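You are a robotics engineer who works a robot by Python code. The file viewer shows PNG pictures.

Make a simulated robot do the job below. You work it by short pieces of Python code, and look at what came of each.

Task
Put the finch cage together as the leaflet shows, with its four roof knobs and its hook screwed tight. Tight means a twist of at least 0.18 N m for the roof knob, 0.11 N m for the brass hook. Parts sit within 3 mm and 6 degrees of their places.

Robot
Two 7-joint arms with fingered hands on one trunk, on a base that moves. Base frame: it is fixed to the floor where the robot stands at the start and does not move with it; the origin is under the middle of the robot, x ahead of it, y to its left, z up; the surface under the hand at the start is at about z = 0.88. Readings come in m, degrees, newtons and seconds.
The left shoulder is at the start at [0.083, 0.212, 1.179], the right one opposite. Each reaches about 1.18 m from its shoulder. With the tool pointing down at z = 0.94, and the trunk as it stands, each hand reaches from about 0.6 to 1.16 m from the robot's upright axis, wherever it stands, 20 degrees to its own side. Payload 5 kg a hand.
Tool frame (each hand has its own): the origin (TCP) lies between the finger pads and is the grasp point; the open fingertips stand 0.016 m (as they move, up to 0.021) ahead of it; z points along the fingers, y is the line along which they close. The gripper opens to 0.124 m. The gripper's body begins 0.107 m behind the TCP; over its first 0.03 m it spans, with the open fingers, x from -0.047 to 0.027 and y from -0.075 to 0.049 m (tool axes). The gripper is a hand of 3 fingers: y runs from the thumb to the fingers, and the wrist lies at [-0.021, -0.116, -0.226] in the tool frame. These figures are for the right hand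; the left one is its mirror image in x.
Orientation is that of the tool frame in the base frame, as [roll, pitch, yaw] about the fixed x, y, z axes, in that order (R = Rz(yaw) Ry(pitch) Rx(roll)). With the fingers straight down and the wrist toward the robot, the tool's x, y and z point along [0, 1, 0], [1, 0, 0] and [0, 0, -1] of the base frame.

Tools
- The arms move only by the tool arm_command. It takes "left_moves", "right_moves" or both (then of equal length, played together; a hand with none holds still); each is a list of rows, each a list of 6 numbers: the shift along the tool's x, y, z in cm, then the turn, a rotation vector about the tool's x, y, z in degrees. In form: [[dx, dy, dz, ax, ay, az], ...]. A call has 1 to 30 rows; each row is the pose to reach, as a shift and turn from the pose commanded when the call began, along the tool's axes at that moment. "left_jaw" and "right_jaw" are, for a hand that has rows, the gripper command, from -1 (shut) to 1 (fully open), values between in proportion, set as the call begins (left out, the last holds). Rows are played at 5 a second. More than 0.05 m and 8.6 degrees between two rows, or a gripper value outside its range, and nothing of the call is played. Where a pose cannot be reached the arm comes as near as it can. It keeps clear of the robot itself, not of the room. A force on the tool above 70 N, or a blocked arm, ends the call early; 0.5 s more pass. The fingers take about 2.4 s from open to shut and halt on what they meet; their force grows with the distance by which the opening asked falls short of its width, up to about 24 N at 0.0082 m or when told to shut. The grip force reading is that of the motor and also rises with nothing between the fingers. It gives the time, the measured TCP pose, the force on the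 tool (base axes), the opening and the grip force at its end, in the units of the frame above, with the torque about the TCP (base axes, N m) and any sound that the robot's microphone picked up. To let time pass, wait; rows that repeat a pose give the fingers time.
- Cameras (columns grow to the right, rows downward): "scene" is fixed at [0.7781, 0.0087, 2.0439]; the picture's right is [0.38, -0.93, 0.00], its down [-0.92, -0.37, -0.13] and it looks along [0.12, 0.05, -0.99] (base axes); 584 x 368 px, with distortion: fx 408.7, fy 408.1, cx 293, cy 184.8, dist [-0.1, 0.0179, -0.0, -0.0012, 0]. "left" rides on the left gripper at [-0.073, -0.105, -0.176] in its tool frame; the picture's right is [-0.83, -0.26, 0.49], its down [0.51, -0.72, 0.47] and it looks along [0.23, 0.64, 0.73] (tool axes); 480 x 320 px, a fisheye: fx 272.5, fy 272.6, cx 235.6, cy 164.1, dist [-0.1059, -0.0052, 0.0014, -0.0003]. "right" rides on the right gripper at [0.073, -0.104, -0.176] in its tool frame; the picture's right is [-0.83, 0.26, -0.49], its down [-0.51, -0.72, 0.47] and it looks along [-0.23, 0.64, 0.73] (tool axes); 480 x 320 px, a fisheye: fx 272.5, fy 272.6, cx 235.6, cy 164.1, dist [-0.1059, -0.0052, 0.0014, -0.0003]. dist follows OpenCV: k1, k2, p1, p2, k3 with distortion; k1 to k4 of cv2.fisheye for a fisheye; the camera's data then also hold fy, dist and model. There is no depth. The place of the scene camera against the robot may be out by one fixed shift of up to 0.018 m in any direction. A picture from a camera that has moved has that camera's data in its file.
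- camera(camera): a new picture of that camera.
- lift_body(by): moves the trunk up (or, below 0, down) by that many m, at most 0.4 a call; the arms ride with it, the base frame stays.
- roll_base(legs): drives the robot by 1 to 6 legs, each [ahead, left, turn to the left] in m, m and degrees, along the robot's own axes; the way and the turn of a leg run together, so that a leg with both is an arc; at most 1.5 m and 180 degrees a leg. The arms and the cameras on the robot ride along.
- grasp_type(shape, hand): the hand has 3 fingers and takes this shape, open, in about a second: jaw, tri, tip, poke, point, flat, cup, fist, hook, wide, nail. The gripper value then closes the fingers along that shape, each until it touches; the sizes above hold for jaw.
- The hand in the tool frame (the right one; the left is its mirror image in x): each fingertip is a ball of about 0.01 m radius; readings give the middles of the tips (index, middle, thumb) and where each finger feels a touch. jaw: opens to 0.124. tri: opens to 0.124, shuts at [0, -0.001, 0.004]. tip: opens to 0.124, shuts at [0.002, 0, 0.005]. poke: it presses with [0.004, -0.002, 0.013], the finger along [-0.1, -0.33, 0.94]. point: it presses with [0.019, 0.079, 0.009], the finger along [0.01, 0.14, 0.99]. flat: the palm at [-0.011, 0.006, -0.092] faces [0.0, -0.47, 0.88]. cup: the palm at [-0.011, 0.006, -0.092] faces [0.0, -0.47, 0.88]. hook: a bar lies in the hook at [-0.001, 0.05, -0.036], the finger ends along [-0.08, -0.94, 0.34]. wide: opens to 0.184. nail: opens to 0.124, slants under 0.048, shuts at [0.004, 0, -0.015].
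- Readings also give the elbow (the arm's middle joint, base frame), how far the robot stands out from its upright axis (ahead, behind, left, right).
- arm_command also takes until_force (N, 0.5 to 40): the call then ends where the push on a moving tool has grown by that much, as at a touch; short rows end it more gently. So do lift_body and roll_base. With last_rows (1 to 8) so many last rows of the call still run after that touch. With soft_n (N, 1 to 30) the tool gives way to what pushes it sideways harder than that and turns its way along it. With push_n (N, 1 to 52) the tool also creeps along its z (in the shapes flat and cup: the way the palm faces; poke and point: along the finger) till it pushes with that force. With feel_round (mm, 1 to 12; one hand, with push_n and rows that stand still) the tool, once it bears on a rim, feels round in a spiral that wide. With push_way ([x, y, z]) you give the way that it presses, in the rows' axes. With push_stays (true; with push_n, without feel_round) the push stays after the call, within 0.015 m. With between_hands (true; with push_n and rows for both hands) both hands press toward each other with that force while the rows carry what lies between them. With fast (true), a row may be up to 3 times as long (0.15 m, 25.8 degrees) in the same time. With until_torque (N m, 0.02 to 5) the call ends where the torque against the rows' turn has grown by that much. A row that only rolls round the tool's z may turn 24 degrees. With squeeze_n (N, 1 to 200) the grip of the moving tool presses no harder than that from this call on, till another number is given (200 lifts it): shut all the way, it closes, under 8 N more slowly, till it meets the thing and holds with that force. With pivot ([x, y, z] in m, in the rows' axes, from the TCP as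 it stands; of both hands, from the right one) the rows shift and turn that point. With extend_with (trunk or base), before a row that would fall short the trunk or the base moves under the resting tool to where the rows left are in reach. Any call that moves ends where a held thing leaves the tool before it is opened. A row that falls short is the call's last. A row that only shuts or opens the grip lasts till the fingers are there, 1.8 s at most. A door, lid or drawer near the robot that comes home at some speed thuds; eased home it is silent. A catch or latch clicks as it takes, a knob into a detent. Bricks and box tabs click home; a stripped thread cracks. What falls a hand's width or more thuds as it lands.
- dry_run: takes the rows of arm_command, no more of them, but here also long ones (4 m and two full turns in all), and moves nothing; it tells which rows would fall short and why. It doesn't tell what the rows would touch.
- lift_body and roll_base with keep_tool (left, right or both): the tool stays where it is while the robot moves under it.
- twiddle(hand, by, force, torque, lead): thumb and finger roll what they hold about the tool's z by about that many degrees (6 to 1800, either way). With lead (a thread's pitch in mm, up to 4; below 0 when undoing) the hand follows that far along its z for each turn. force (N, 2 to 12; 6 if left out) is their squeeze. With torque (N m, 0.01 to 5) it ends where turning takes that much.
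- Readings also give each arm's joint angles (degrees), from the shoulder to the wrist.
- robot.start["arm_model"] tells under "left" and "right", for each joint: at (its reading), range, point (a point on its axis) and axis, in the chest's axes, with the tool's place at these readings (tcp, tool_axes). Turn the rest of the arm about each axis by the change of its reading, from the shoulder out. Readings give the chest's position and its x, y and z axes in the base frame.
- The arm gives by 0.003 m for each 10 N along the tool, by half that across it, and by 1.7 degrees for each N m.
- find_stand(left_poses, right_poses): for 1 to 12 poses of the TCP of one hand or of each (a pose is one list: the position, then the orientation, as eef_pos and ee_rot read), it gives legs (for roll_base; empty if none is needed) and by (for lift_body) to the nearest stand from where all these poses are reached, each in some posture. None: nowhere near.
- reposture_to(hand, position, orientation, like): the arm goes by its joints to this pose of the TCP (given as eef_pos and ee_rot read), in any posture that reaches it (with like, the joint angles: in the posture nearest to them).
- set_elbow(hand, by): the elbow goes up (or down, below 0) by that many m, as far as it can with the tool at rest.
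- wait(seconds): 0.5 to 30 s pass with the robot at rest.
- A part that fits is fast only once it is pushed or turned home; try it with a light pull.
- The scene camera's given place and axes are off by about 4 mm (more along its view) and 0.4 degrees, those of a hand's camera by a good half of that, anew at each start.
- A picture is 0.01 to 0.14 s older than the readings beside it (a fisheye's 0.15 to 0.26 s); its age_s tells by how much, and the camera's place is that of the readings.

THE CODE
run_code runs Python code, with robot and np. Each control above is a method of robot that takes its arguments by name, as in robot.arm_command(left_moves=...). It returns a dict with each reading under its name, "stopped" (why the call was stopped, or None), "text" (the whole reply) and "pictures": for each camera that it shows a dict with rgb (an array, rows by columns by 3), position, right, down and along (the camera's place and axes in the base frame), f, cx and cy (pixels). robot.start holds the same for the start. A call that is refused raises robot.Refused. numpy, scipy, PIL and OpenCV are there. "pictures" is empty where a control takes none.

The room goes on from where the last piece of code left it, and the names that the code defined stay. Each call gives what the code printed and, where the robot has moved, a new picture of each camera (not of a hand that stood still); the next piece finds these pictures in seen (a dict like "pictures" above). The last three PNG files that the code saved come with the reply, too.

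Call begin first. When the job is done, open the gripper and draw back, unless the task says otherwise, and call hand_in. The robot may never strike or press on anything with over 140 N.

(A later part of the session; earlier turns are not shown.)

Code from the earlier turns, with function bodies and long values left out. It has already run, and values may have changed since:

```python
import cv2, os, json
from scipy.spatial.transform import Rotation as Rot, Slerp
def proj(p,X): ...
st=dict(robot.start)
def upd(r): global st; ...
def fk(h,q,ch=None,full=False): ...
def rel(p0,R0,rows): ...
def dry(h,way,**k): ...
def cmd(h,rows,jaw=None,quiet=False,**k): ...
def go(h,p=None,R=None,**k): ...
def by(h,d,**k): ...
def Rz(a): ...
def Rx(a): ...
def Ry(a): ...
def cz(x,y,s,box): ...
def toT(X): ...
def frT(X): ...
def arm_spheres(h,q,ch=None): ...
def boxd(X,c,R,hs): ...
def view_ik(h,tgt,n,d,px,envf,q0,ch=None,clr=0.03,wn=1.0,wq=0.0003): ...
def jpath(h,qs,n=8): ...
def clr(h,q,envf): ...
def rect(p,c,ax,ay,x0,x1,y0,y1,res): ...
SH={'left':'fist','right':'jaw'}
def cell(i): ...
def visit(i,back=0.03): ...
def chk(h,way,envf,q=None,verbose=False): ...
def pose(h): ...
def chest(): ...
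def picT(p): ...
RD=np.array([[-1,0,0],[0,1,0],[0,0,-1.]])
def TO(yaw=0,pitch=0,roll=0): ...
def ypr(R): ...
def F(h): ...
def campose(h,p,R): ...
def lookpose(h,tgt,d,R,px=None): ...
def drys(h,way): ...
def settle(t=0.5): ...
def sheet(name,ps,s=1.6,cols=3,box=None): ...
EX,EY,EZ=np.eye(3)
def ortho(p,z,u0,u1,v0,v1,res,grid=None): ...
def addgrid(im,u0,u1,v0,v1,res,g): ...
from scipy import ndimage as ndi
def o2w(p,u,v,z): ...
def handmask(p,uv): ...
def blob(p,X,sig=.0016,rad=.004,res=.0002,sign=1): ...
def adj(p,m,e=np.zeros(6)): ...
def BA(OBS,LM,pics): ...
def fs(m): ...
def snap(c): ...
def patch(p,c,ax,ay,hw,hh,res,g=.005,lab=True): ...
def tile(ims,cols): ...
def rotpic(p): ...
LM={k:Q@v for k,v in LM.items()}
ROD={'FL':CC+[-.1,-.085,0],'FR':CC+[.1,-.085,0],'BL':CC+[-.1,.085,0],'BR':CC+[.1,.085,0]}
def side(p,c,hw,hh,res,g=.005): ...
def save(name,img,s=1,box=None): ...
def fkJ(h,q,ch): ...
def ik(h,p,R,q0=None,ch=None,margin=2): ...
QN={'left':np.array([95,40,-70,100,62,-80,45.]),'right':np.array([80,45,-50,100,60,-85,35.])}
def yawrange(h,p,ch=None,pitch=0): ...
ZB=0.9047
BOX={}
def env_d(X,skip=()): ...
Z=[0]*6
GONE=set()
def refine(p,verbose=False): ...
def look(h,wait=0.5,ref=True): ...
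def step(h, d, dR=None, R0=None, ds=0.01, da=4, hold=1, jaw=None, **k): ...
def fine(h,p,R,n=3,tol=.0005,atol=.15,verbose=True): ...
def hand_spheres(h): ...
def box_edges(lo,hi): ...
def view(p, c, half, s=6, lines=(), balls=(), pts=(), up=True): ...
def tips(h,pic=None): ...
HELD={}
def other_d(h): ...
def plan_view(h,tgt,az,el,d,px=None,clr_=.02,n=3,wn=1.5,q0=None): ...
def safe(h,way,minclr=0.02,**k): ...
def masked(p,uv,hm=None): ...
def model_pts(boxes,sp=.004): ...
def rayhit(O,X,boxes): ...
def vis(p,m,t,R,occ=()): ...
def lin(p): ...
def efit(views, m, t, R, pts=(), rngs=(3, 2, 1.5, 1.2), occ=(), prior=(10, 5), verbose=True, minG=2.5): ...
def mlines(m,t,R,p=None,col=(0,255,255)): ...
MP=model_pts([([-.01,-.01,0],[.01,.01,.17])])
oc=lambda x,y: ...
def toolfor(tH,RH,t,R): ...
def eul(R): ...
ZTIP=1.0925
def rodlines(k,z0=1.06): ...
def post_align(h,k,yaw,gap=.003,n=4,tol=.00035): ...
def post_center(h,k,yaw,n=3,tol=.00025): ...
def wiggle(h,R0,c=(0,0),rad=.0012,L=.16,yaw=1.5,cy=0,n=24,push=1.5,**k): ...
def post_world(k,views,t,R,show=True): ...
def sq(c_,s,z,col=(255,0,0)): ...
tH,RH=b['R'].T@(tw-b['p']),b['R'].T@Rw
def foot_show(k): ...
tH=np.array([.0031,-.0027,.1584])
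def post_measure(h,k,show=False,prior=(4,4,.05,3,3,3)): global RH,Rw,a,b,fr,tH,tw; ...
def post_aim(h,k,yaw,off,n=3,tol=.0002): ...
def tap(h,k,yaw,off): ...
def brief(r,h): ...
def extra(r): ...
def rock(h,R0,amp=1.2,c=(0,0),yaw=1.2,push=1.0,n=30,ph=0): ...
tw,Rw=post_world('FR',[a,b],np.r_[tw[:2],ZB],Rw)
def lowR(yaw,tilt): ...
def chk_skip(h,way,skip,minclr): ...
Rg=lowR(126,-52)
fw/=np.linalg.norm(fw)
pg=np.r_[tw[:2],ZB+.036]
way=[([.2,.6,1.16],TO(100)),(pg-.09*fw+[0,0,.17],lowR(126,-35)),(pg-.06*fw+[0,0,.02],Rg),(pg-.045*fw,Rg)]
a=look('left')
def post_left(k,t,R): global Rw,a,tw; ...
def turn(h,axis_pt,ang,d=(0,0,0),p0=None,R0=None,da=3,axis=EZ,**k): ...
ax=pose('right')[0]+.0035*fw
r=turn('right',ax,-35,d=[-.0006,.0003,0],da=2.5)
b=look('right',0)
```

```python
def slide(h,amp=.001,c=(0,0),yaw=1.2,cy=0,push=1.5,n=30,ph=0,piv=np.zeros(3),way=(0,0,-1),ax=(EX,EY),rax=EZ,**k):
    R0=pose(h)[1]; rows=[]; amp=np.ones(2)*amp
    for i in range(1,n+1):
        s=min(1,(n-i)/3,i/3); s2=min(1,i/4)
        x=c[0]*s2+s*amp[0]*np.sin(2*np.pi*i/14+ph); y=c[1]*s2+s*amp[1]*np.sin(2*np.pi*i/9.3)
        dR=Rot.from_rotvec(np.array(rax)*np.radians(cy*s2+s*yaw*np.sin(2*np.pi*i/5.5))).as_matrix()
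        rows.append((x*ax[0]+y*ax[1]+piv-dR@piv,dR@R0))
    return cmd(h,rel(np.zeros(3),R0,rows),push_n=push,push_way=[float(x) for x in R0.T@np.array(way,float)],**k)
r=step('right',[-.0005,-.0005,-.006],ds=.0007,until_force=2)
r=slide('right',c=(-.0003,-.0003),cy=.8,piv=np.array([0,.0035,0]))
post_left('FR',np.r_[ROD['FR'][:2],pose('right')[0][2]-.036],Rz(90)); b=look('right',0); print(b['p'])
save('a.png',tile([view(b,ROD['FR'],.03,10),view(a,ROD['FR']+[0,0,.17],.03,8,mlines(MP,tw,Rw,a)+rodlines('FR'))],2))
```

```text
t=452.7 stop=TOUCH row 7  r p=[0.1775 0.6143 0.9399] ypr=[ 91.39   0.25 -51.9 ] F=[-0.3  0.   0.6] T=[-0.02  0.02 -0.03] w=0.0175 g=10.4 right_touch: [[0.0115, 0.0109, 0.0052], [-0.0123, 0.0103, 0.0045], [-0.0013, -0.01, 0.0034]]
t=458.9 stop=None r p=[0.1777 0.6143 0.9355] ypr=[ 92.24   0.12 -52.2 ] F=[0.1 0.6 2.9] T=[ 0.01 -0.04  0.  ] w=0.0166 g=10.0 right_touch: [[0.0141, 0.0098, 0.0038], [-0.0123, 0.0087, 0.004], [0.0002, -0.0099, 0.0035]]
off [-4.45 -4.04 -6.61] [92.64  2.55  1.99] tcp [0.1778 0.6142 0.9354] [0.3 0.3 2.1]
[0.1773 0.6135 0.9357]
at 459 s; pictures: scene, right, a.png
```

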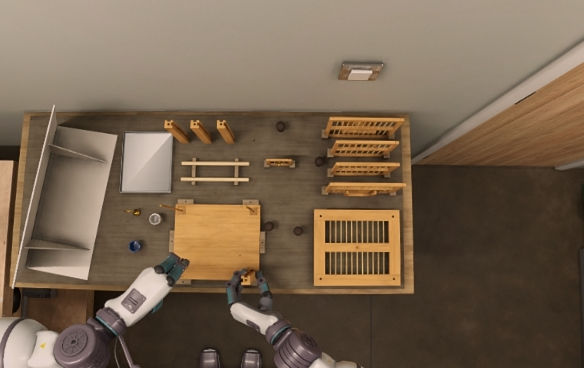

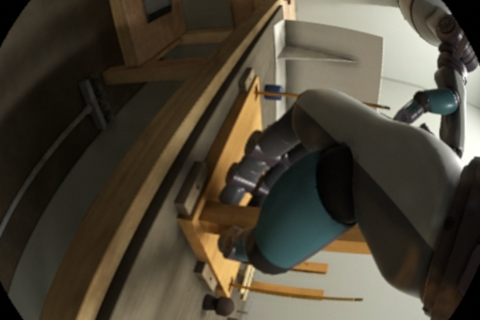

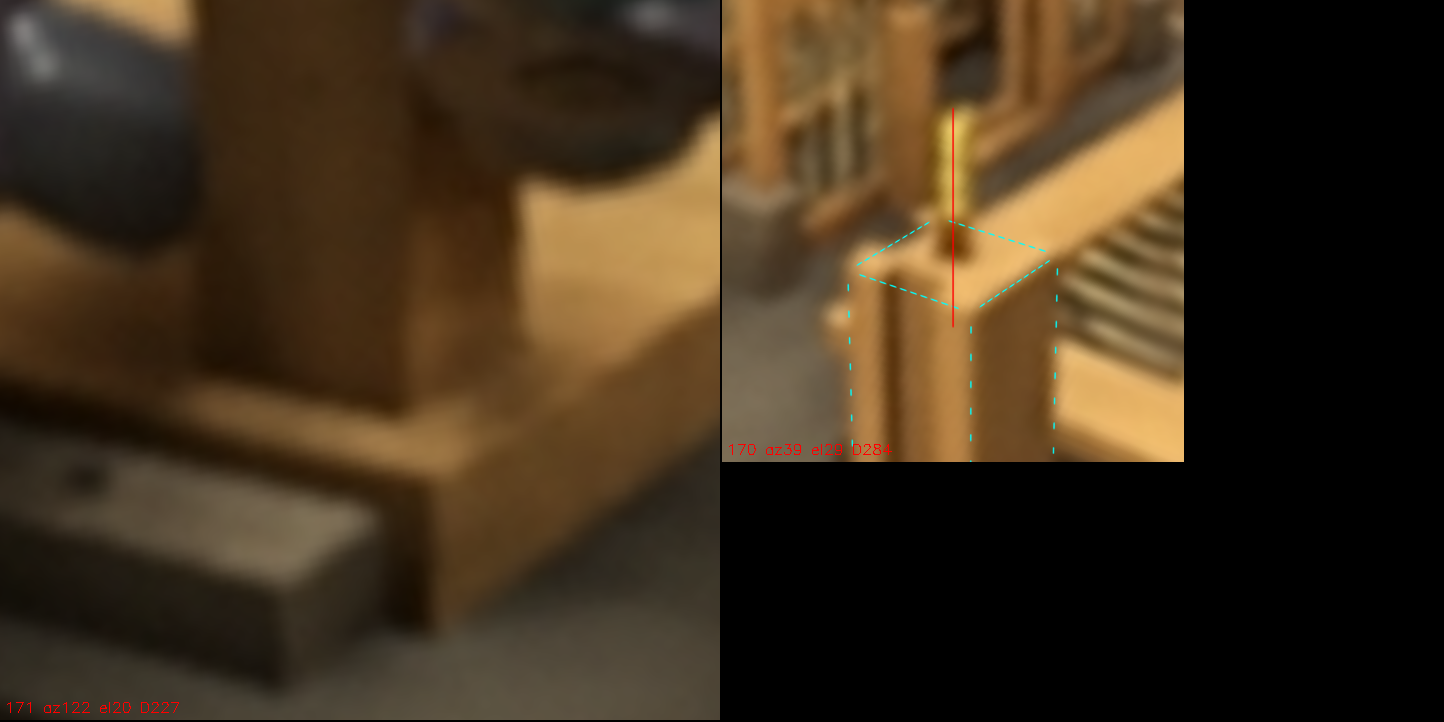

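```python
cmd('right',[Z]*6,-.3,quiet=True)
step('right',[0,-.05,.005],ds=.01,quiet=True)
safe('right',[([.2,.55,1.05],lowR(90,-40)),([.25,.62,1.2],TO(60)),([.2,.8,1.2],TO(20))],minclr=.01,quiet=True)
a=look('left'); b=look('right',0); 
MPtop=model_pts([([-.01,-.01,.0],[.01,.01,.17])]); keep=MPtop['P'][:,2]>.008
for k_ in('P','T','N1','N2'): MPtop[k_]=MPtop[k_][keep]
POST={}
POST['FR']=efit([(a,None),(b,None)],MPtop,np.r_[ROD['FR'][:2],.9005],Rz(90),prior=(1,1,2,.4,.4,3)); print(POST['FR'][0]-ROD['FR'],eul(POST['FR'][1]))
save('a.png',tile([view(p_,ROD['FR']+[0,0,.17],.03,8,mlines(MPtop,*POST['FR'],p_)+rodlines('FR')) for p_ in(a,b)],2))
```

```text
NOT SAFE (np.float64(0.009), 1) 0.0 [ 75.  44. -42. 105.  59. -87.  24.]
efit n [137, 34] med px 0.09 d [ 0.04 -0.26  0.18 -0.15  0.03  2.02] sd [0.07 0.07 0.16 0.09 0.1  0.24]
[ 0.     -0.0005 -0.004 ] [92.02  0.03  0.15]
at 464 s; pictures: scene, right, a.png
```

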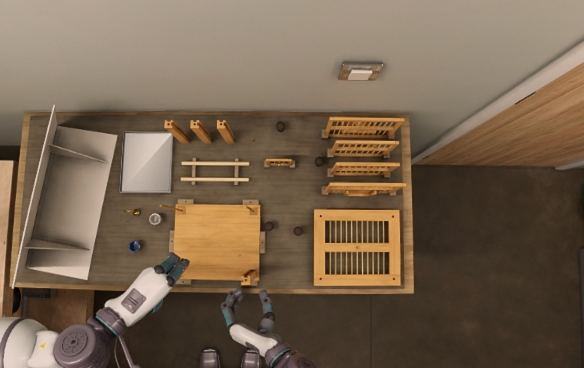

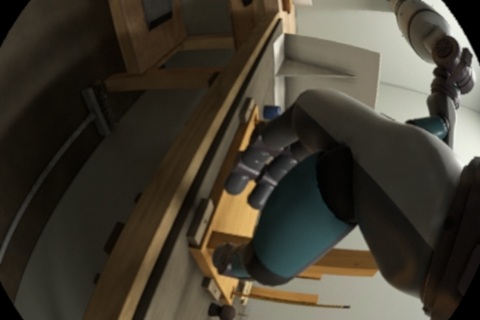

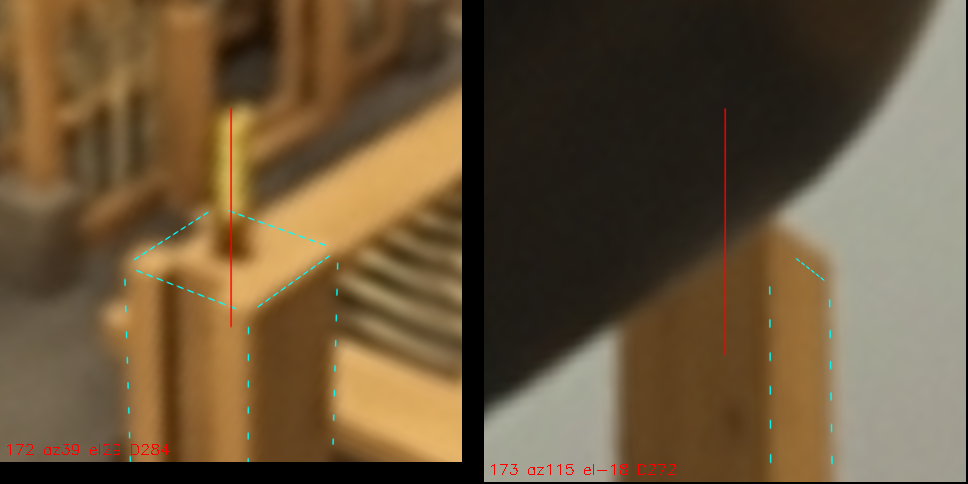

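```python
safe('right',[([.19,.55,.99],lowR(90,-50)),([.24,.56,1.12],lowR(80,-30)),([.26,.65,1.2],TO(50)),([.15,.85,1.2],TO(0))],minclr=.008)
safe('left',[([-.05,.66,1.2],TO(-30,20)),([-.2,.7,1.25],TO(-20,15))],quiet=True,minclr=.01)
BRt=np.r_[ROD['BR'][:2],1.275]
print(drys('right',[([.1073,.99,1.11],TO(0)),([.1073,.99,1.052],TO(0)),([.1073,.97,1.28],TO(0)),([.15,.85,1.28],TO(90)),(BRt,TO(180)),(BRt-[0,0,.215],TO(180))])[:-1])
print(drys('right',[([.1073,.9,1.15],TO(-90)),([.1073,.99,1.11],TO(-90)),([.1073,.99,1.052],TO(-90)),([.1073,.97,1.28],TO(-90)),([.15,.85,1.28],TO(0)),(BRt,TO(90)),(BRt-[0,0,.215],TO(90))])[:-1])
for y0 in(0,-90):
    q=np.array(st['right_joint angles'])
    for p,y in[([.1073,.99,1.052],y0),([.15,.85,1.28],y0+90),(BRt,y0+135),(BRt,y0+180),(BRt-[0,0,.215],y0+180)]:
        q,ep,er=ik('right',np.array(p),TO(y),q); print(y,q.round(),round(ep,1),fk('right',q,full=True)[2][[3,5]].round(2).tolist())
```

```text
t=469.2 stop=None r p=[0.1506 0.85   1.1996] ypr=[-0.02 -0.1   0.2 ] F=[ 0.3 -0.4  0.5] T=[-0.02  0.02 -0.02] w=0.0428 g=0.1 
   clr plan (np.float64(0.023), 1) now (np.float64(0.101), 2) q [77.8, 33.3, -45.3, 98.5, 43.0, -95.5, 42.4]
['right hand would fall short: row 5, 6 (row 5: joint 3, 7 at its end (1 is at the shoulder); short by 0.009 m and 33.0 degrees; another posture of the arm reaches the last pose; with extend_with the robot looks for a place from which the rows are in reach)']
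['every row is in reach']
0 [ 77.  21. -51.  69.  35. -75.  35.] 0.1 [[0.35, 0.51, 1.18], [0.13, 0.87, 1.28]]
90 [  90.   28.  -44.   68.   94. -100.  -51.] 0.0 [[0.41, 0.51, 1.29], [0.27, 0.87, 1.51]]
135 [ 101.   32.  -68.   65.  119. -113.  -89.] 0.0 [[0.43, 0.51, 1.36], [0.25, 0.88, 1.5]]
180 [ 130.   19. -130.   60.  146. -113. -150.] 0.0 [[0.34, 0.5, 1.55], [0.16, 0.9, 1.5]]
180 [ 117.   19. -133.   62.  141.  -98. -152.] 0.0 [[0.34, 0.54, 1.45], [0.16, 0.9, 1.29]]
-90 [  92.   -4.  -60.   23.   23. -106.  109.] 0.0 [[0.15, 0.55, 1.29], [-0.01, 0.97, 1.28]]
0 [ 93.  37. -58.  96.  55. -93.  47.] 0.0 [[0.48, 0.48, 1.31], [0.17, 0.73, 1.51]]
45 [ 88.  46. -52.  98.  82. -82.   2.] 0.1 [[0.54, 0.43, 1.29], [0.28, 0.72, 1.5]]
90 [ 90.  39. -50.  82. 103. -95. -46.] 0.0 [[0.49, 0.47, 1.29], [0.29, 0.81, 1.5]]
90 [ 74.  41. -53.  84.  97. -82. -55.] 0.0 [[0.5, 0.43, 1.2], [0.29, 0.81, 1.29]]
at 472 s; pictures: scene, right, left
```

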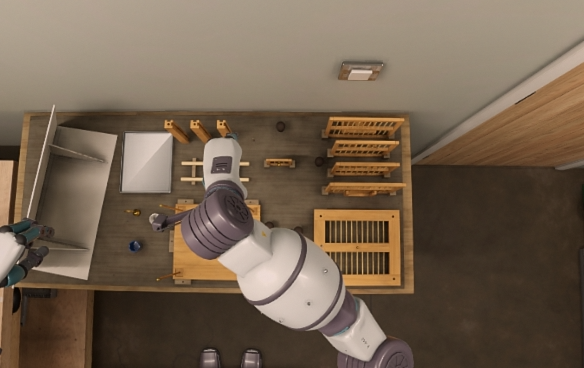

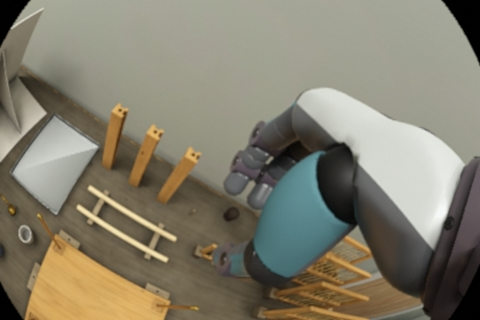

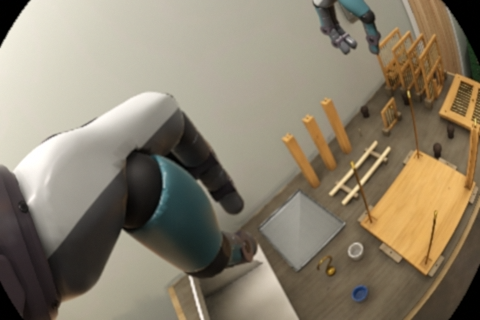

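```python
def pick_post(h,i):
    global tH,RH,b
    k=f'p{i}'; top=LM[k].copy(); top[2]=1.0626
    if SH[h]!='tri': upd(robot.grasp_type(shape='tri',hand=h)); SH[h]='tri'
    cmd(h,[Z]*4,-.4,quiet=True)
    if safe(h,[(top+[0,-.03,.08],TO(0)),(top+[0,0,.04],TO(0))],minclr=.005,quiet=True) is None: return False
    fine(h,top+[0,0,.025],TO(0),n=2)
    r=step(h,[0,0,-.036],ds=.004,until_force=2.5,quiet=True)
    if r['stopped']: return False
    b=fine(h,top+[0,0,-.011],TO(0),n=1); GONE.add(k); BOX.pop(k)
    cmd(h,[Z]*8,-1,squeeze_n=5,quiet=True); r=cmd(h,[Z]*3,-1,squeeze_n=11)
    b=look(h); tH,RH=b['R'].T@(top-[0,0,.17]-b['p']),b['R'].T
    r=step(h,[0,0,.04],ds=.004); HELD[h]=(np.array([[0,0,z] for z in np.arange(0,.17,.015)]),np.full(12,.015))
    b=look(h); tH,RH=efit([(b,(b['p'],b['R']))],MP,tH,RH,prior=(1.5,1.5,.05,1,1,3)); print(tH,eul(b['R']@RH))
    t_,R_=b['p']+b['R']@tH,b['R']@RH
    save('a.png',view(b,t_+[0,0,.12],(.035,.055),6,mlines(MP,t_,R_,b)))
    return True
print(pick_post('right',3))
```

```text
fine right pic176 it2 err [ 0.45  0.66 -0.14] [ 0.14 -0.16 -0.06] lm 3
fine right pic178 it1 err [0.03 0.46 0.17] [ 0.13 -0.2  -0.06] lm 3
t=484.9 stop=None r p=[0.1066 0.987  1.0527] ypr=[ 0.18 -0.2   0.2 ] F=[-0.2  0.2 -0.8] T=[-0.02 -0.   -0.03] w=0.0163 g=8.5 left_mean force: [0.21, -0.03, -0.09] | right_mean force: [0.07, -0.1, -0.06] | right_touch: [[0.0074, 0.0094, 0.0038], [-0.0114, 0.007, 0.0046], [0.0001, -0.0122, 0.0021]]
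t=487.8 stop=None r p=[0.1065 0.9884 1.0922] ypr=[ 0.18 -0.2   0.2 ] F=[-1.   0.5  0. ] T=[-0.02  0.03  0.  ] w=0.0157 g=7.8 right_touch: [[0.008, 0.0087, 0.0053], [-0.0108, 0.0073, 0.005], [0.0002, -0.0121, 0.0029]]
efit n [115] med px 0.09 d [ 1.02 -2.93 -0.   -2.46  0.87  8.38] sd [0.33 0.45 0.05 0.34 0.2  0.43]
[0.0017 0.002  0.1591] [-8.38  2.39  1.05]
True
at 488 s; pictures: scene, right, a.png
```

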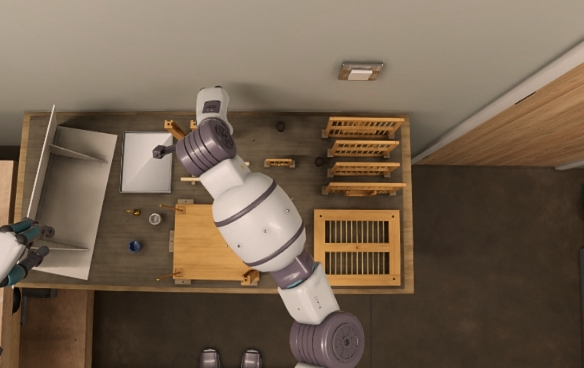

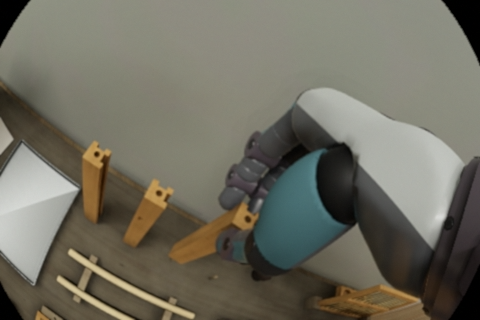

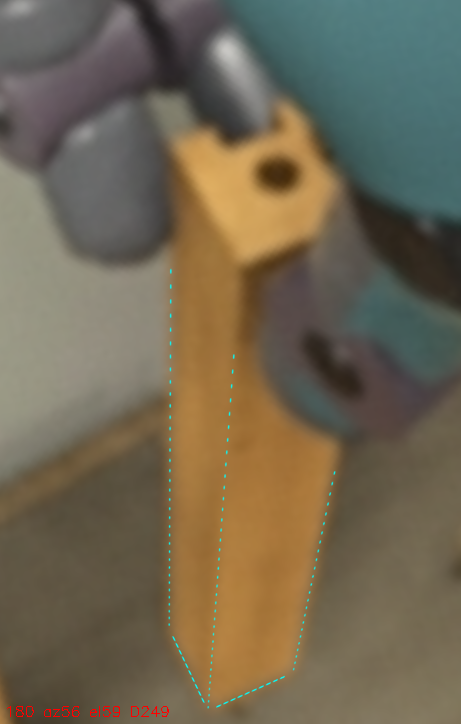

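```python
def inhand(h,prior=(1.5,1.5,.05,1,1,3)):
    global tH,RH,b
    b=look(h); tH,RH=efit([(b,(b['p'],b['R']))],MP,tH,RH,prior=prior,verbose=False); print(tH,eul(RD@RH),st[h+'_gripper_width'],st[h+'_grip_force'],st.get(h+'_touch'))
for d in([0,0,.015],[.01,0,-.01],[-.01,0,0]):
    step('right',d,ds=.008,quiet=True); settle(1.5); inhand('right')
```

```text
[-0.0045 -0.0019  0.1592] [-11.12   1.95  -1.56] 0.0137 7.4 [[0.0076, 0.0097, 0.0047], [-0.0119, 0.0071, 0.0051], [-0.0011, -0.0118, 0.0028]]
[0.0008 0.0013 0.1592] [-11.04   2.14   0.78] 0.0146 7.5 [[0.0063, 0.0104, 0.0037], [-0.0108, 0.0073, 0.0058], [-0.0013, -0.012, 0.0032]]
[0.0009 0.0012 0.1592] [-11.43   2.16   0.82] 0.0146 7.5 [[0.0055, 0.0098, 0.004], [-0.011, 0.0074, 0.0057], [-0.0007, -0.0121, 0.0026]]
at 497 s; pictures: scene, right
```

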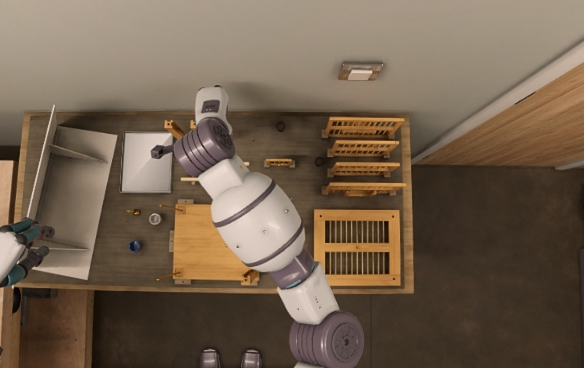

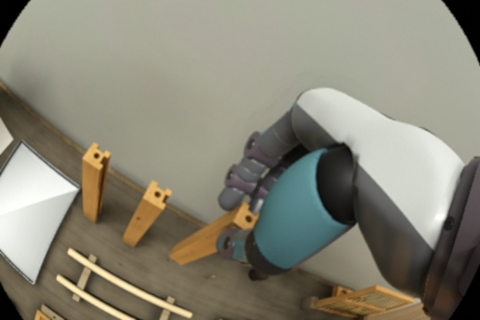

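```python
p,R=toolfor(tH,RH,np.r_[ROD['BR'][:2],ZTIP+.02],Rz(80))
r=safe('right',[([.1073,.985,1.16],TO(0)),([.12,.92,1.28],TO(10)),([.16,.83,1.28],TO(55)),(p,R)],minclr=0.0,ds=.025,da=6); inhand('right')
tipBR=ROD['BR']+[0,0,.19]
q0=ik('left',np.array([.05,.8,1.13]),TO(-40,40),QN['left'])[0]
qs={az:plan_view('left',tipBR,az,el,.22,clr_=.03,n=1,q0=q0,px=(365,150)) for az,el in((30,18),(45,15))}
```

```text
t=502.5 stop=None r p=[0.1714 0.7871 1.27  ] ypr=[91.26 -2.   -0.5 ] F=[ 0.1  0.7 -0.4] T=[-0.02  0.02  0.01] w=0.011 g=11.0 right_touch: [[0.0045, 0.0054, 0.0037], [-0.0095, 0.0091, 0.0044], [-0.003, -0.011, 0.0038]]
   clr plan (np.float64(0.018), 5) now (np.float64(0.162), 1) q [85.0, 34.2, -40.6, 82.2, 95.6, -102.3, -45.1]
[-0.0042  0.0042  0.1576] [-33.24  11.38   0.84] 0.011 11.2 [[0.0038, 0.0054, 0.0044], [-0.0094, 0.0089, 0.0054], [-0.0035, -0.0092, 0.0034]]
left 30 [ 92.  35. -91.  98.  -4. -11.  60.] 0.001 {'d': np.float64(0.22), 'obl': 1, 'px': array([364., 149.]), 'clr': np.float64(0.03), 'p': array([0.1096, 0.868 , 1.1518]), 'ypr': array([-78.,  40.,  34.])}
left 45 [ 81.  37. -81. 117. -21. -43.  37.] 0.047 {'d': np.float64(0.248), 'obl': 6, 'px': array([374., 135.]), 'clr': np.float64(0.029), 'p': array([0.0851, 0.8005, 1.2045]), 'ypr': array([-84.,  32.,  69.])}
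at 503 s; pictures: scene, right
```

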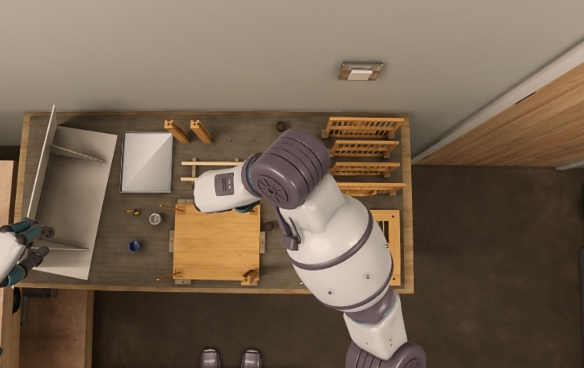

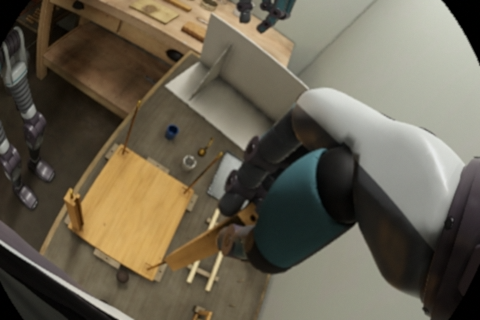

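```python
t_,R_=b['p']+b['R']@tH,b['R']@RH
save('a.png',tile([view(b,t_+[0,0,.12],(.04,.06),7),view(b,t_+[0,0,.12],(.04,.06),7,mlines(MP,t_,R_),tips('right',b))],2)); print(st['right_fingertips'],eul(R_))
```

```text
[[0.0111, 0.0091, 0.0038], [-0.0125, 0.0141, 0.0057], [0.0005, -0.0181, 0.0028]] [58.31  9.97 -0.63]
at 503 s; pictures: a.png
```

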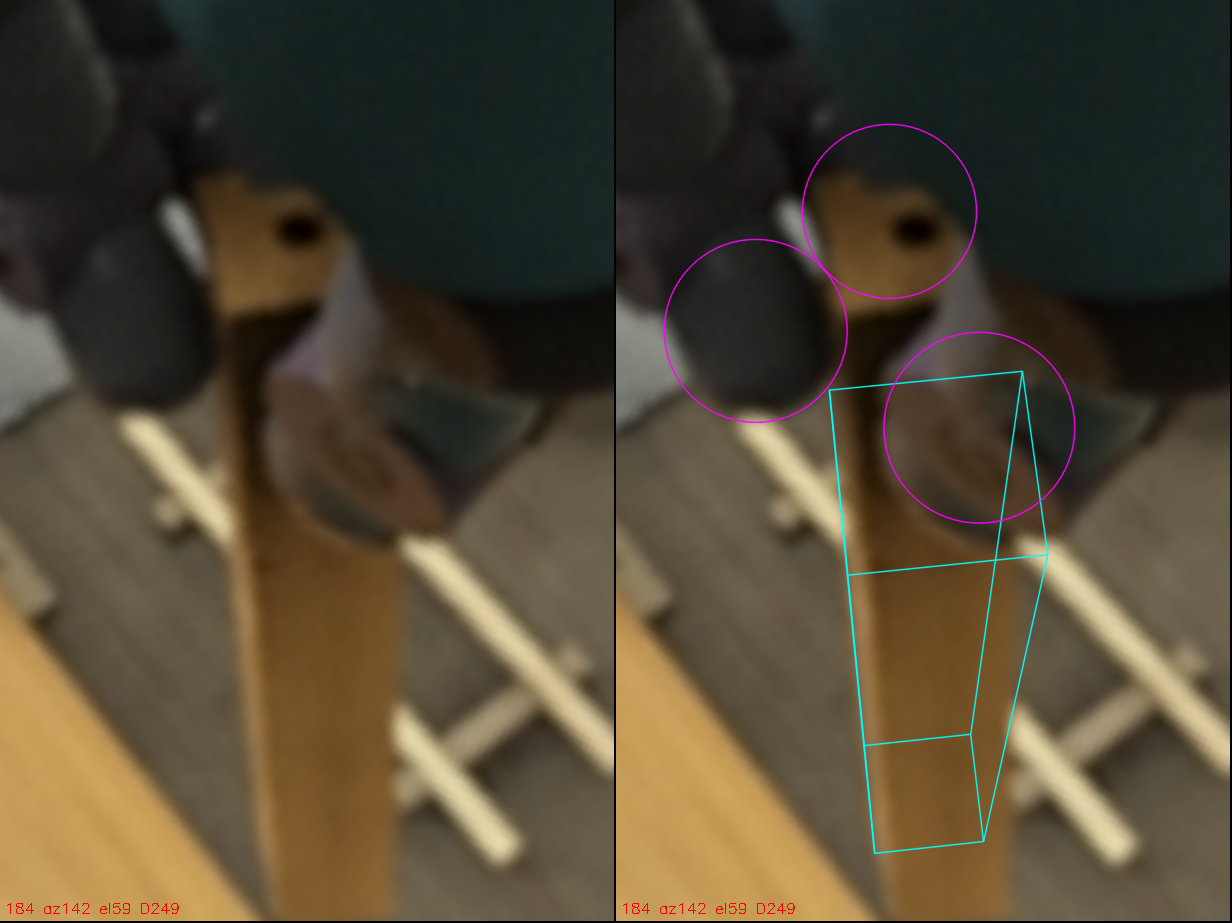

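```python
pv,Rv=fk('left',qs[30]); pv=pv+[-.015,0,.005]
r=safe('left',[([-.08,.82,1.25],TO(-45,30,10)),(pv+[-.04,0,.03],Rv),(pv,Rv)],minclr=.02)
a=look('left'); b=look('right',0)
save('a.png',np.hstack([cv2.resize(a['rgb'][0:240,240:480],None,fx=4,fy=4,interpolation=cv2.INTER_CUBIC),cv2.resize(b['rgb'][180:300,150:270],None,fx=8,fy=8,interpolation=cv2.INTER_CUBIC)])); print(st['right_touch'])
```

```text
NOT SAFE (np.float64(0.006), 16) 0.0 [ 85.  36. -81.  98.  25. -12.  26.]
[[0.0047, 0.0052, 0.0038], [-0.0104, 0.0095, 0.005], [-0.0033, -0.0099, 0.0042]]
at 504 s; pictures: scene, a.png
```

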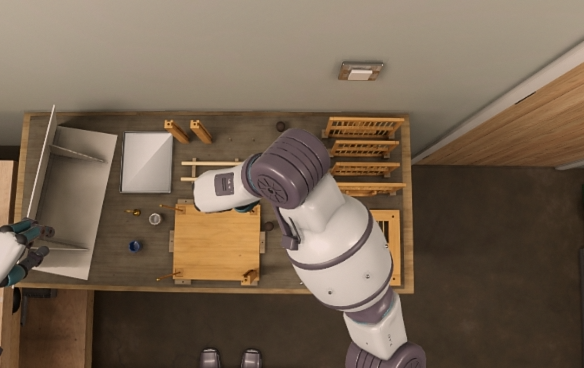

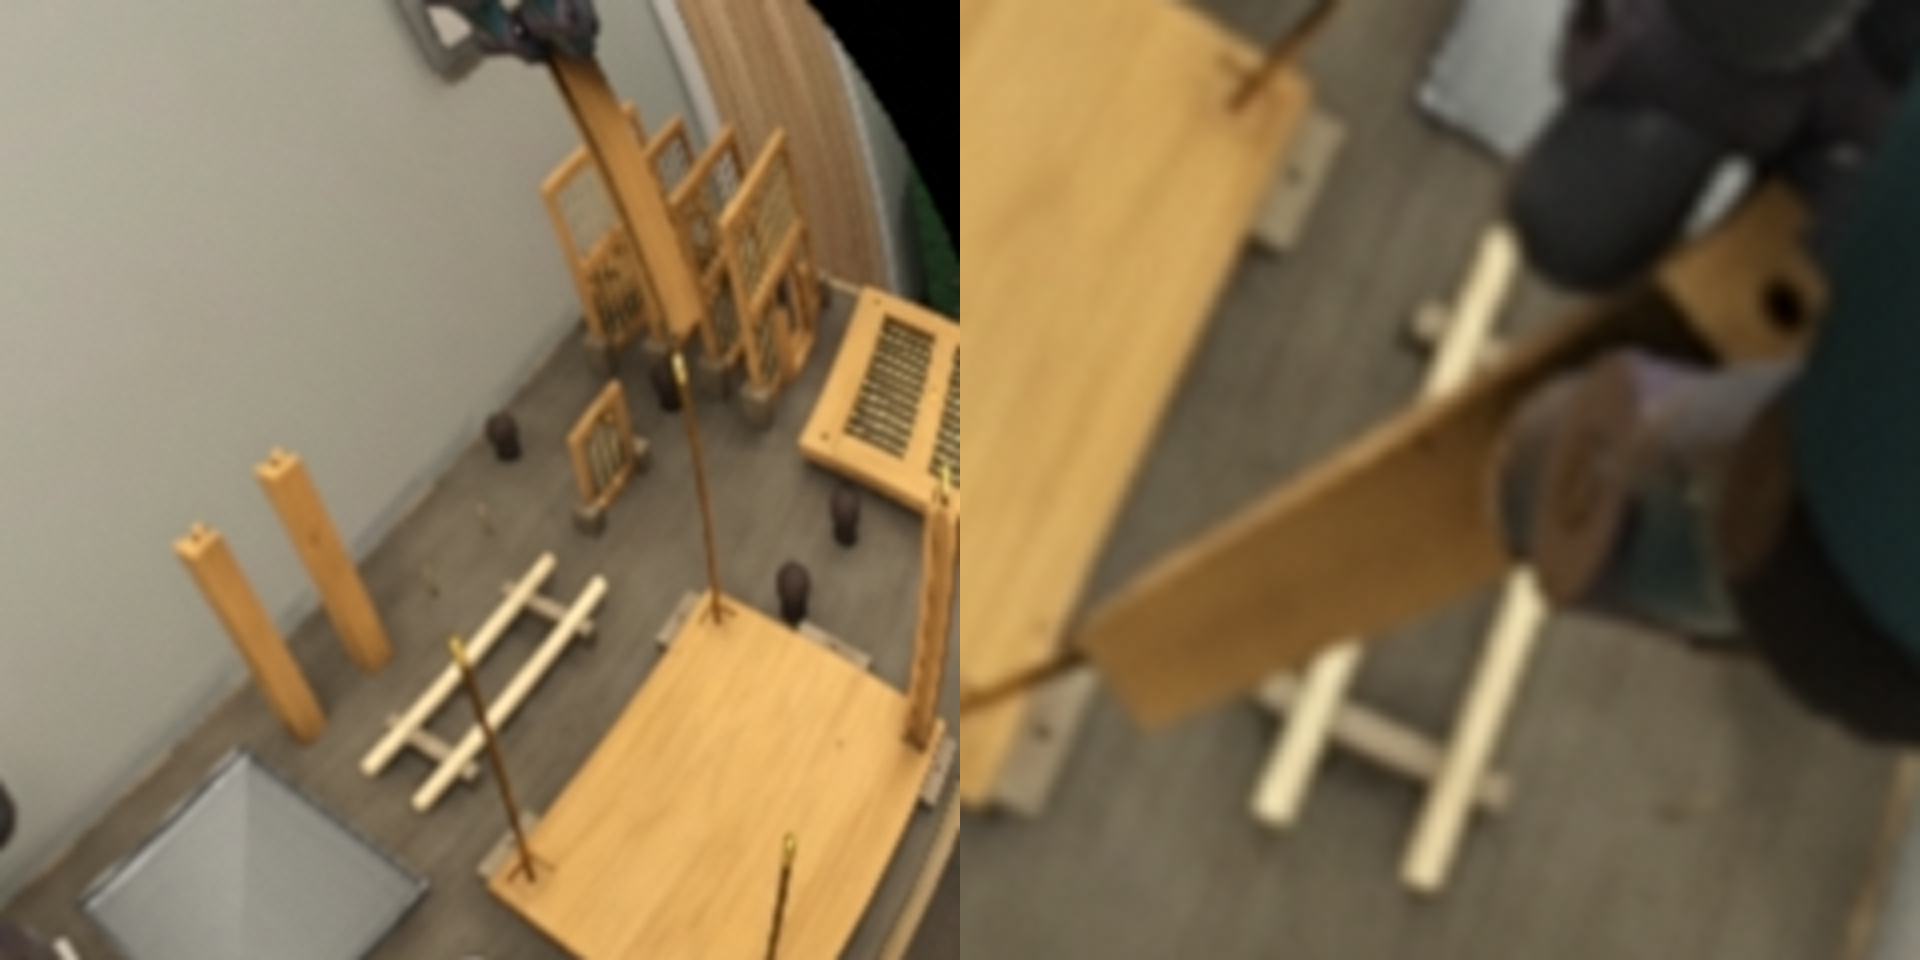

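```python
fr=(b['p'],b['R']); la=lambda x,y:cz(x,y,4,(240,0)); ob=lambda x,y:cz(x-960,y,8,(150,180))
pts=[(0,[-.01,.01,0],la(674,337)),(0,[-.01,-.01,0],la(699,323)),(1,[-.01,-.01,0],ob(1085,640)),(1,[.01,-.01,0],ob(1147,728)),(1,[0,0,.17],ob(1780,305)),(1,[-.01,-.01,.17],ob(1655,272))]
tH,RH=efit([(a,fr),(b,fr)],MP,np.array([0,0,.159]),RD.T@Rz(-25),pts,prior=(15,15,2,10,10,10),rngs=(1.5,1.2,1.2)); tw,Rw=fr[0]+fr[1]@tH,fr[1]@RH; print(tH,eul(RD@RH),tw-ROD['BR'])
r=safe('left',[([-.08,.7,1.25],TO(-25,25)),([.06,.73,1.16],TO(-27,42))],minclr=.02)
post_measure('right','BR',True,prior=(4,4,1,3,3,3))
```

```text
efit n [119, 60] med px 0.15 d [-2.02 -7.36  2.14  3.63  2.75 12.88] sd [0.07 0.14 0.38 0.12 0.11 0.51]
[ 0.0026 -0.0122  0.1609] [-37.87  -4.52   0.45] [ 0.0113 -0.0016  0.2052]
t=506.1 stop=None l p=[0.0588 0.73   1.1607] ypr=[-26.8   42.     0.27] F=[-0.6 -0.3  0. ] T=[-0.02 -0.   -0.03] w=0.0179 g=0.1 right_touch: [[0.0036, 0.0044, 0.0036], [-0.0094, 0.0085, 0.0046], [-0.0034, -0.01, 0.0046]]
   clr plan (np.float64(0.064), 16) now (np.float64(0.064), 16) q [85.6, 41.4, -86.1, 126.5, -0.8, -58.6, 81.2]
tH [-0.0005 -0.0093  0.1616] foot-rod [ 8.52  1.46 16.92] z 1.1094 [58.62 -4.61 -1.37] lm 4 6
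at 507 s; pictures: scene, left, a.png
```

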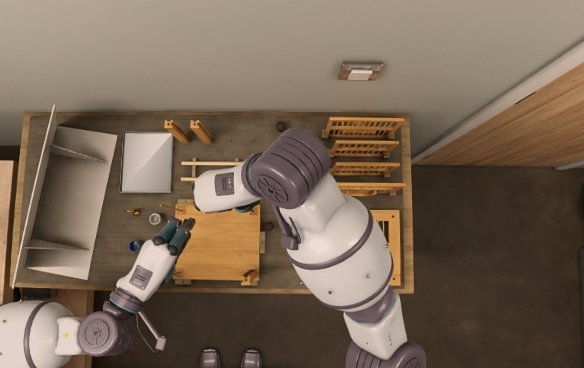

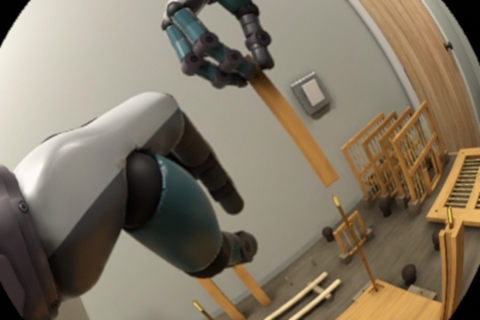

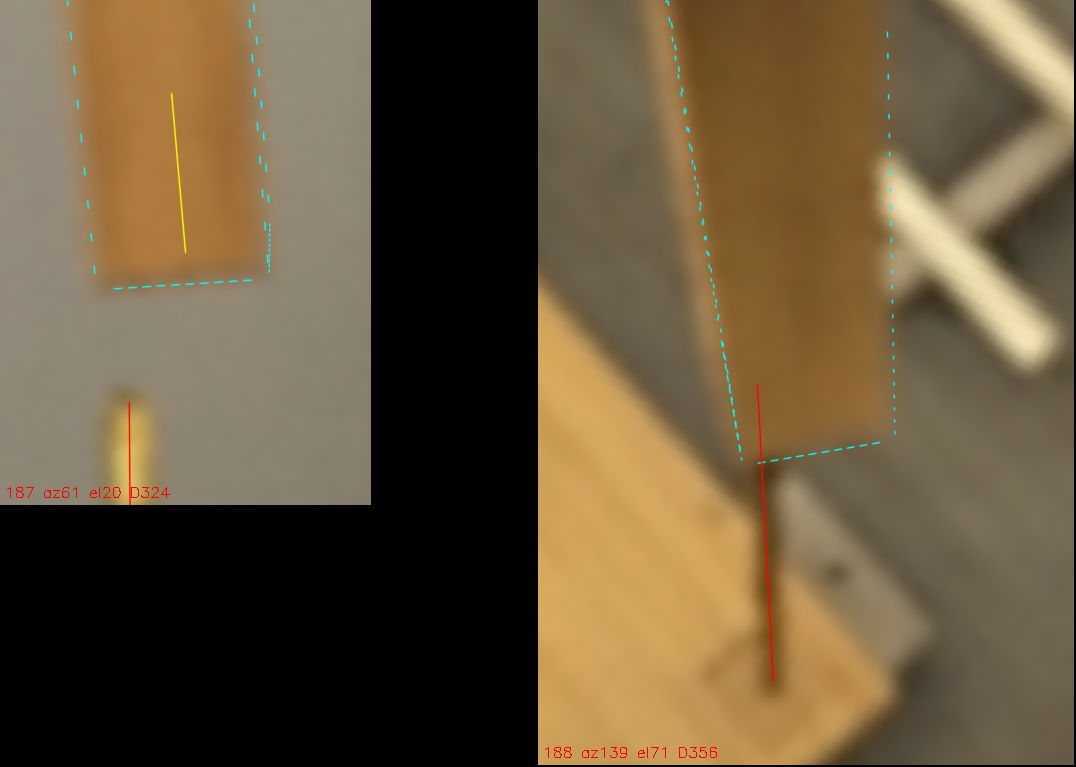

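```python
def escore(views,m,t,R):
    s=0
    for p,fr_ in views:
        tw_,Rw_=(t,R) if fr_ is None else (fr_[0]+fr_[1]@t,fr_[1]@R)
        ok,_=vis(p,m,tw_,Rw_); X=m['P'][ok]@Rw_.T+tw_; uv=proj(p,X); d=proj(p,X+.001*m['T'][ok]@Rw_.T)-uv; d/=np.linalg.norm(d,axis=1)[:,None]; n=d[:,::-1]*[1,-1]
        S=lambda g:np.stack([ndi.map_coordinates(lin(p)[...,ch],[g[:,1],g[:,0]],order=1,mode='nearest') for ch in range(3)],-1)
        G=np.sqrt(np.linalg.norm(S(uv+.5*n)-S(uv-.5*n),axis=1)); cells={}
        for u_,g_ in zip(np.round(uv/2).astype(int),G): cells[tuple(u_)]=max(g_,cells.get(tuple(u_),0))
        s+=sum(cells.values())
    return s
vs_=[(a,fr),(b,fr)]; out=[]
for dy in(0,5,8,12):
    for du in(0,-.0015):
        t0=tH+fr[1].T@np.array([du*.7,du*.7,0]); t_,R_=efit(vs_,MP,t0,RH@Rz(dy),prior=(2,2,1,1,1,2),rngs=(1.2,1,1),verbose=False); out.append((escore(vs_,MP,t_,R_),t_,R_)); print(dy,du,round(out[-1][0]),t_,eul(fr[1]@R_))
_,tH,RH=max(out,key=lambda x:x[0]); tw,Rw=fr[0]+fr[1]@tH,fr[1]@RH
save('a.png',tile([view(a,tw+[0,0,.07],(.03,.1),5,mlines(MP,tw,Rw,a)),view(b,tw+[0,0,.1],(.035,.06),7,mlines(MP,tw,Rw,b),pts=[tw+.17*Rw[:,2]])],2))
```

```text
0 0 906 [-0.001  -0.0092  0.1618] [60.31 -4.71 -1.55]
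0 -0.0015 903 [ 0.0009 -0.0076  0.161 ] [64.37 -4.81 -0.3 ]
5 0 906 [-0.001  -0.0092  0.1618] [60.36 -4.71 -1.54]
5 -0.0015 899 [ 0.001  -0.0076  0.161 ] [64.22 -4.79 -0.23]
8 0 1038 [ 0.0007 -0.0075  0.1611] [65.4  -4.8  -0.25]
8 -0.0015 1032 [ 0.0006 -0.0075  0.1611] [65.78 -4.83 -0.36]
12 0 1010 [ 0.0011 -0.0079  0.1611] [66.49 -4.66  0.11]
12 -0.0015 903 [ 0.001  -0.0076  0.161 ] [64.29 -4.78 -0.25]
at 507 s; pictures: a.png
```

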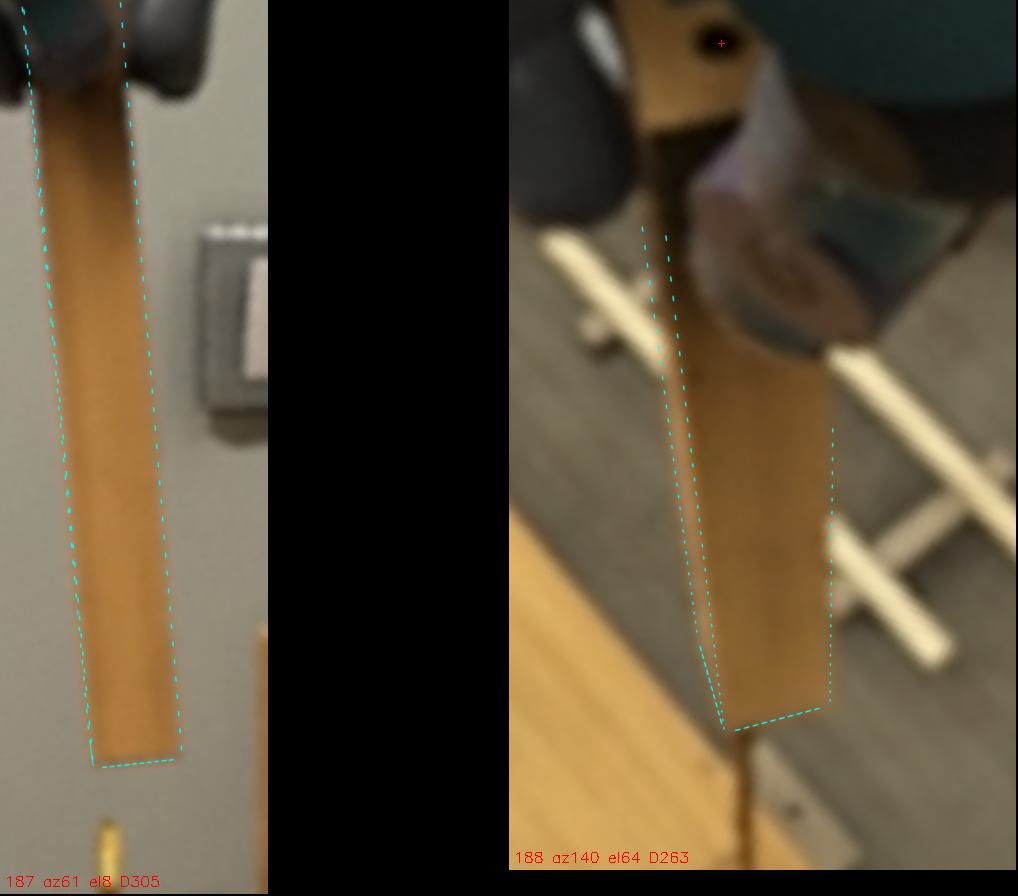

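```python
def post_measure(h,k,show=False,prior=(3,3,.3,2,2,2),rngs=(2,1.2,1,1)):
    global tH,RH,tw,Rw,a,b,fr
    o='left' if h=='right' else 'right'
    a=look(o); b=look(h,0); fr=(b['p'],b['R']); vs_=[(a,fr),(b,fr)]
    c_=[efit(vs_,MP,tH,RH,prior=prior,verbose=False,rngs=rg) for rg in(rngs,(1,1))]
    tH,RH=max(c_,key=lambda x:escore(vs_,MP,*x)); tw,Rw=fr[0]+fr[1]@tH,fr[1]@RH
    print('tH',tH,'foot-rod',((tw-np.r_[ROD[k][:2],ZTIP])*1000).round(2),'z',tw[2].round(4),eul(Rw),'lm',a['nlm'],b['nlm'])
    ax=[(tw,tw+.02*Rw[:,2],(255,255,0))]
    if show: save('a.png',tile([view(a,tw,(.022,.03),10,mlines(MP,tw,Rw,a)+rodlines(k)+ax),view(b,tw,(.035,.05),10,mlines(MP,tw,Rw,b)+rodlines(k,.905))],2))
p,R=toolfor(tH,RH,np.r_[ROD['BR'][:2],ZTIP+.010],Rz(90)); print(ypr(R),drys('right',[(p,R),(p-[0,0,.2],R)])[:-1])
go('right',p,R,ds=.005,da=3); post_measure('right','BR')
print(post_align('right','BR',90,gap=.004,n=3,tol=.0005)); post_measure('right','BR',True)
```

```text
[115.8    2.47  -2.29] ['every row is in reach']
t=509.0 stop=None r p=[0.1799 0.783  1.2636] ypr=[115.86   2.3   -2.1 ] F=[ 0.   0.1 -0.4] T=[0.01 0.03 0.01] w=0.0118 g=11.1 right_touch: [[0.0031, 0.0051, 0.0035], [-0.0101, 0.0077, 0.0046], [-0.0032, -0.0116, 0.0033]]
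tH [ 0.0005 -0.0074  0.1603] foot-rod [-0.57  0.1   9.94] z 1.1024 [82.12  1.27  2.72] lm 3 0
tH [ 0.0014 -0.0065  0.1595] foot-rod [-0.62 -1.88  5.87] z 1.0984 [88.97  0.91  1.37] lm 4 0
tH [-0.0079 -0.0215  0.1678] foot-rod [ 8.06 15.05 -4.67] z 1.0878 [89.72  2.65  2.99] lm 4 1
tH [-0.0111 -0.0293  0.1756] foot-rod [ 3.89  9.73 -2.42] z 1.0901 [90.27 -2.23 -4.3 ] lm 4 0
False
tH [-0.0127 -0.0324  0.1779] foot-rod [ 5.53 13.07 -4.24] z 1.0883 [90.24 -2.99 -5.79] lm 4 0
at 519 s; pictures: scene, right, a.png
```

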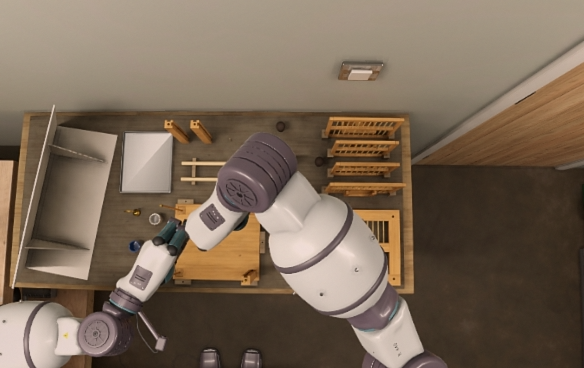

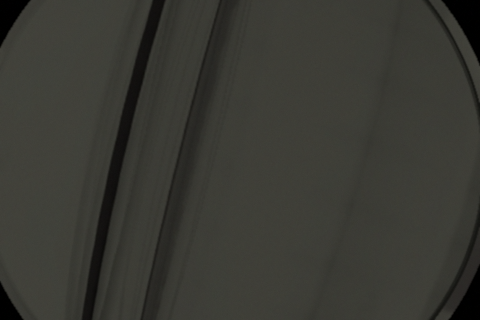

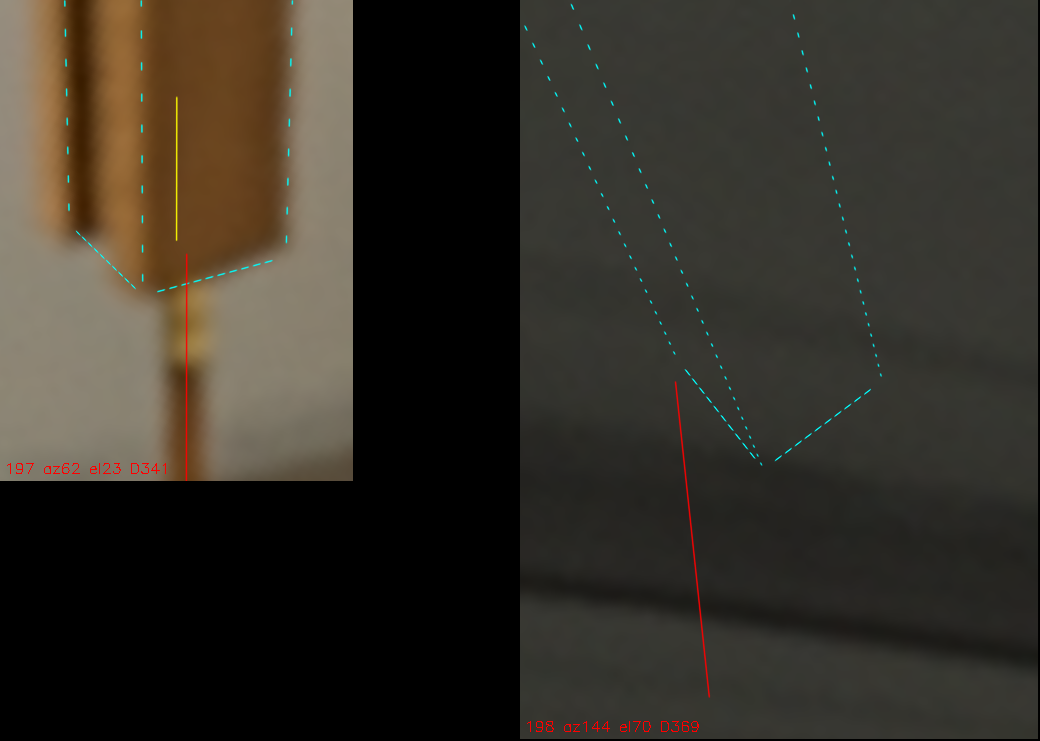

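```python
print(pose('right')[0],ypr(pose('right')[1]),st['right_joint angles'],st['right_touch'],F('right'))
tH=np.array([.0007,-.0075,.1611]); RH=_RH=max(out,key=lambda x:x[0])[2]
step('right',[0,0,.012],ds=.004,quiet=True)
p,R=toolfor(tH,RH,np.r_[ROD['BR'][:2],ZTIP+.014],Rz(48)); print(ypr(R))
go('right',p,R,ds=.005,da=3); print(st['right_joint angles']); post_measure('right','BR',True)
```

```text
[0.1609 0.7493 1.2605] [124.99  -5.38  -5.22] [94.2, 37.9, -58.6, 84.0, 111.5, -103.7, -74.0] [[0.0034, 0.0055, 0.0044], [-0.0096, 0.0091, 0.0036], [-0.0029, -0.0112, 0.0029]] [ 0.1502 -0.1656 -0.4   ]
[73.8   2.47 -2.29]
t=523.6 stop=None r p=[0.1764 0.7815 1.2664] ypr=[73.88  2.4  -2.4 ] F=[-0.1  0.4  0. ] T=[-0.03  0.    0.  ] w=0.0118 g=11.0 right_touch: [[0.0039, 0.0049, 0.0042], [-0.0106, 0.0074, 0.0043], [-0.0026, -0.0113, 0.0032]]
[91.4, 46.9, -57.3, 91.9, 101.1, -79.5, -30.9]
tH [-0.0014 -0.0062  0.1603] foot-rod [-1.6   3.35 13.28] z 1.1058 [47.99  1.21 -0.62] lm 3 6
at 524 s; pictures: scene, right, a.png
```

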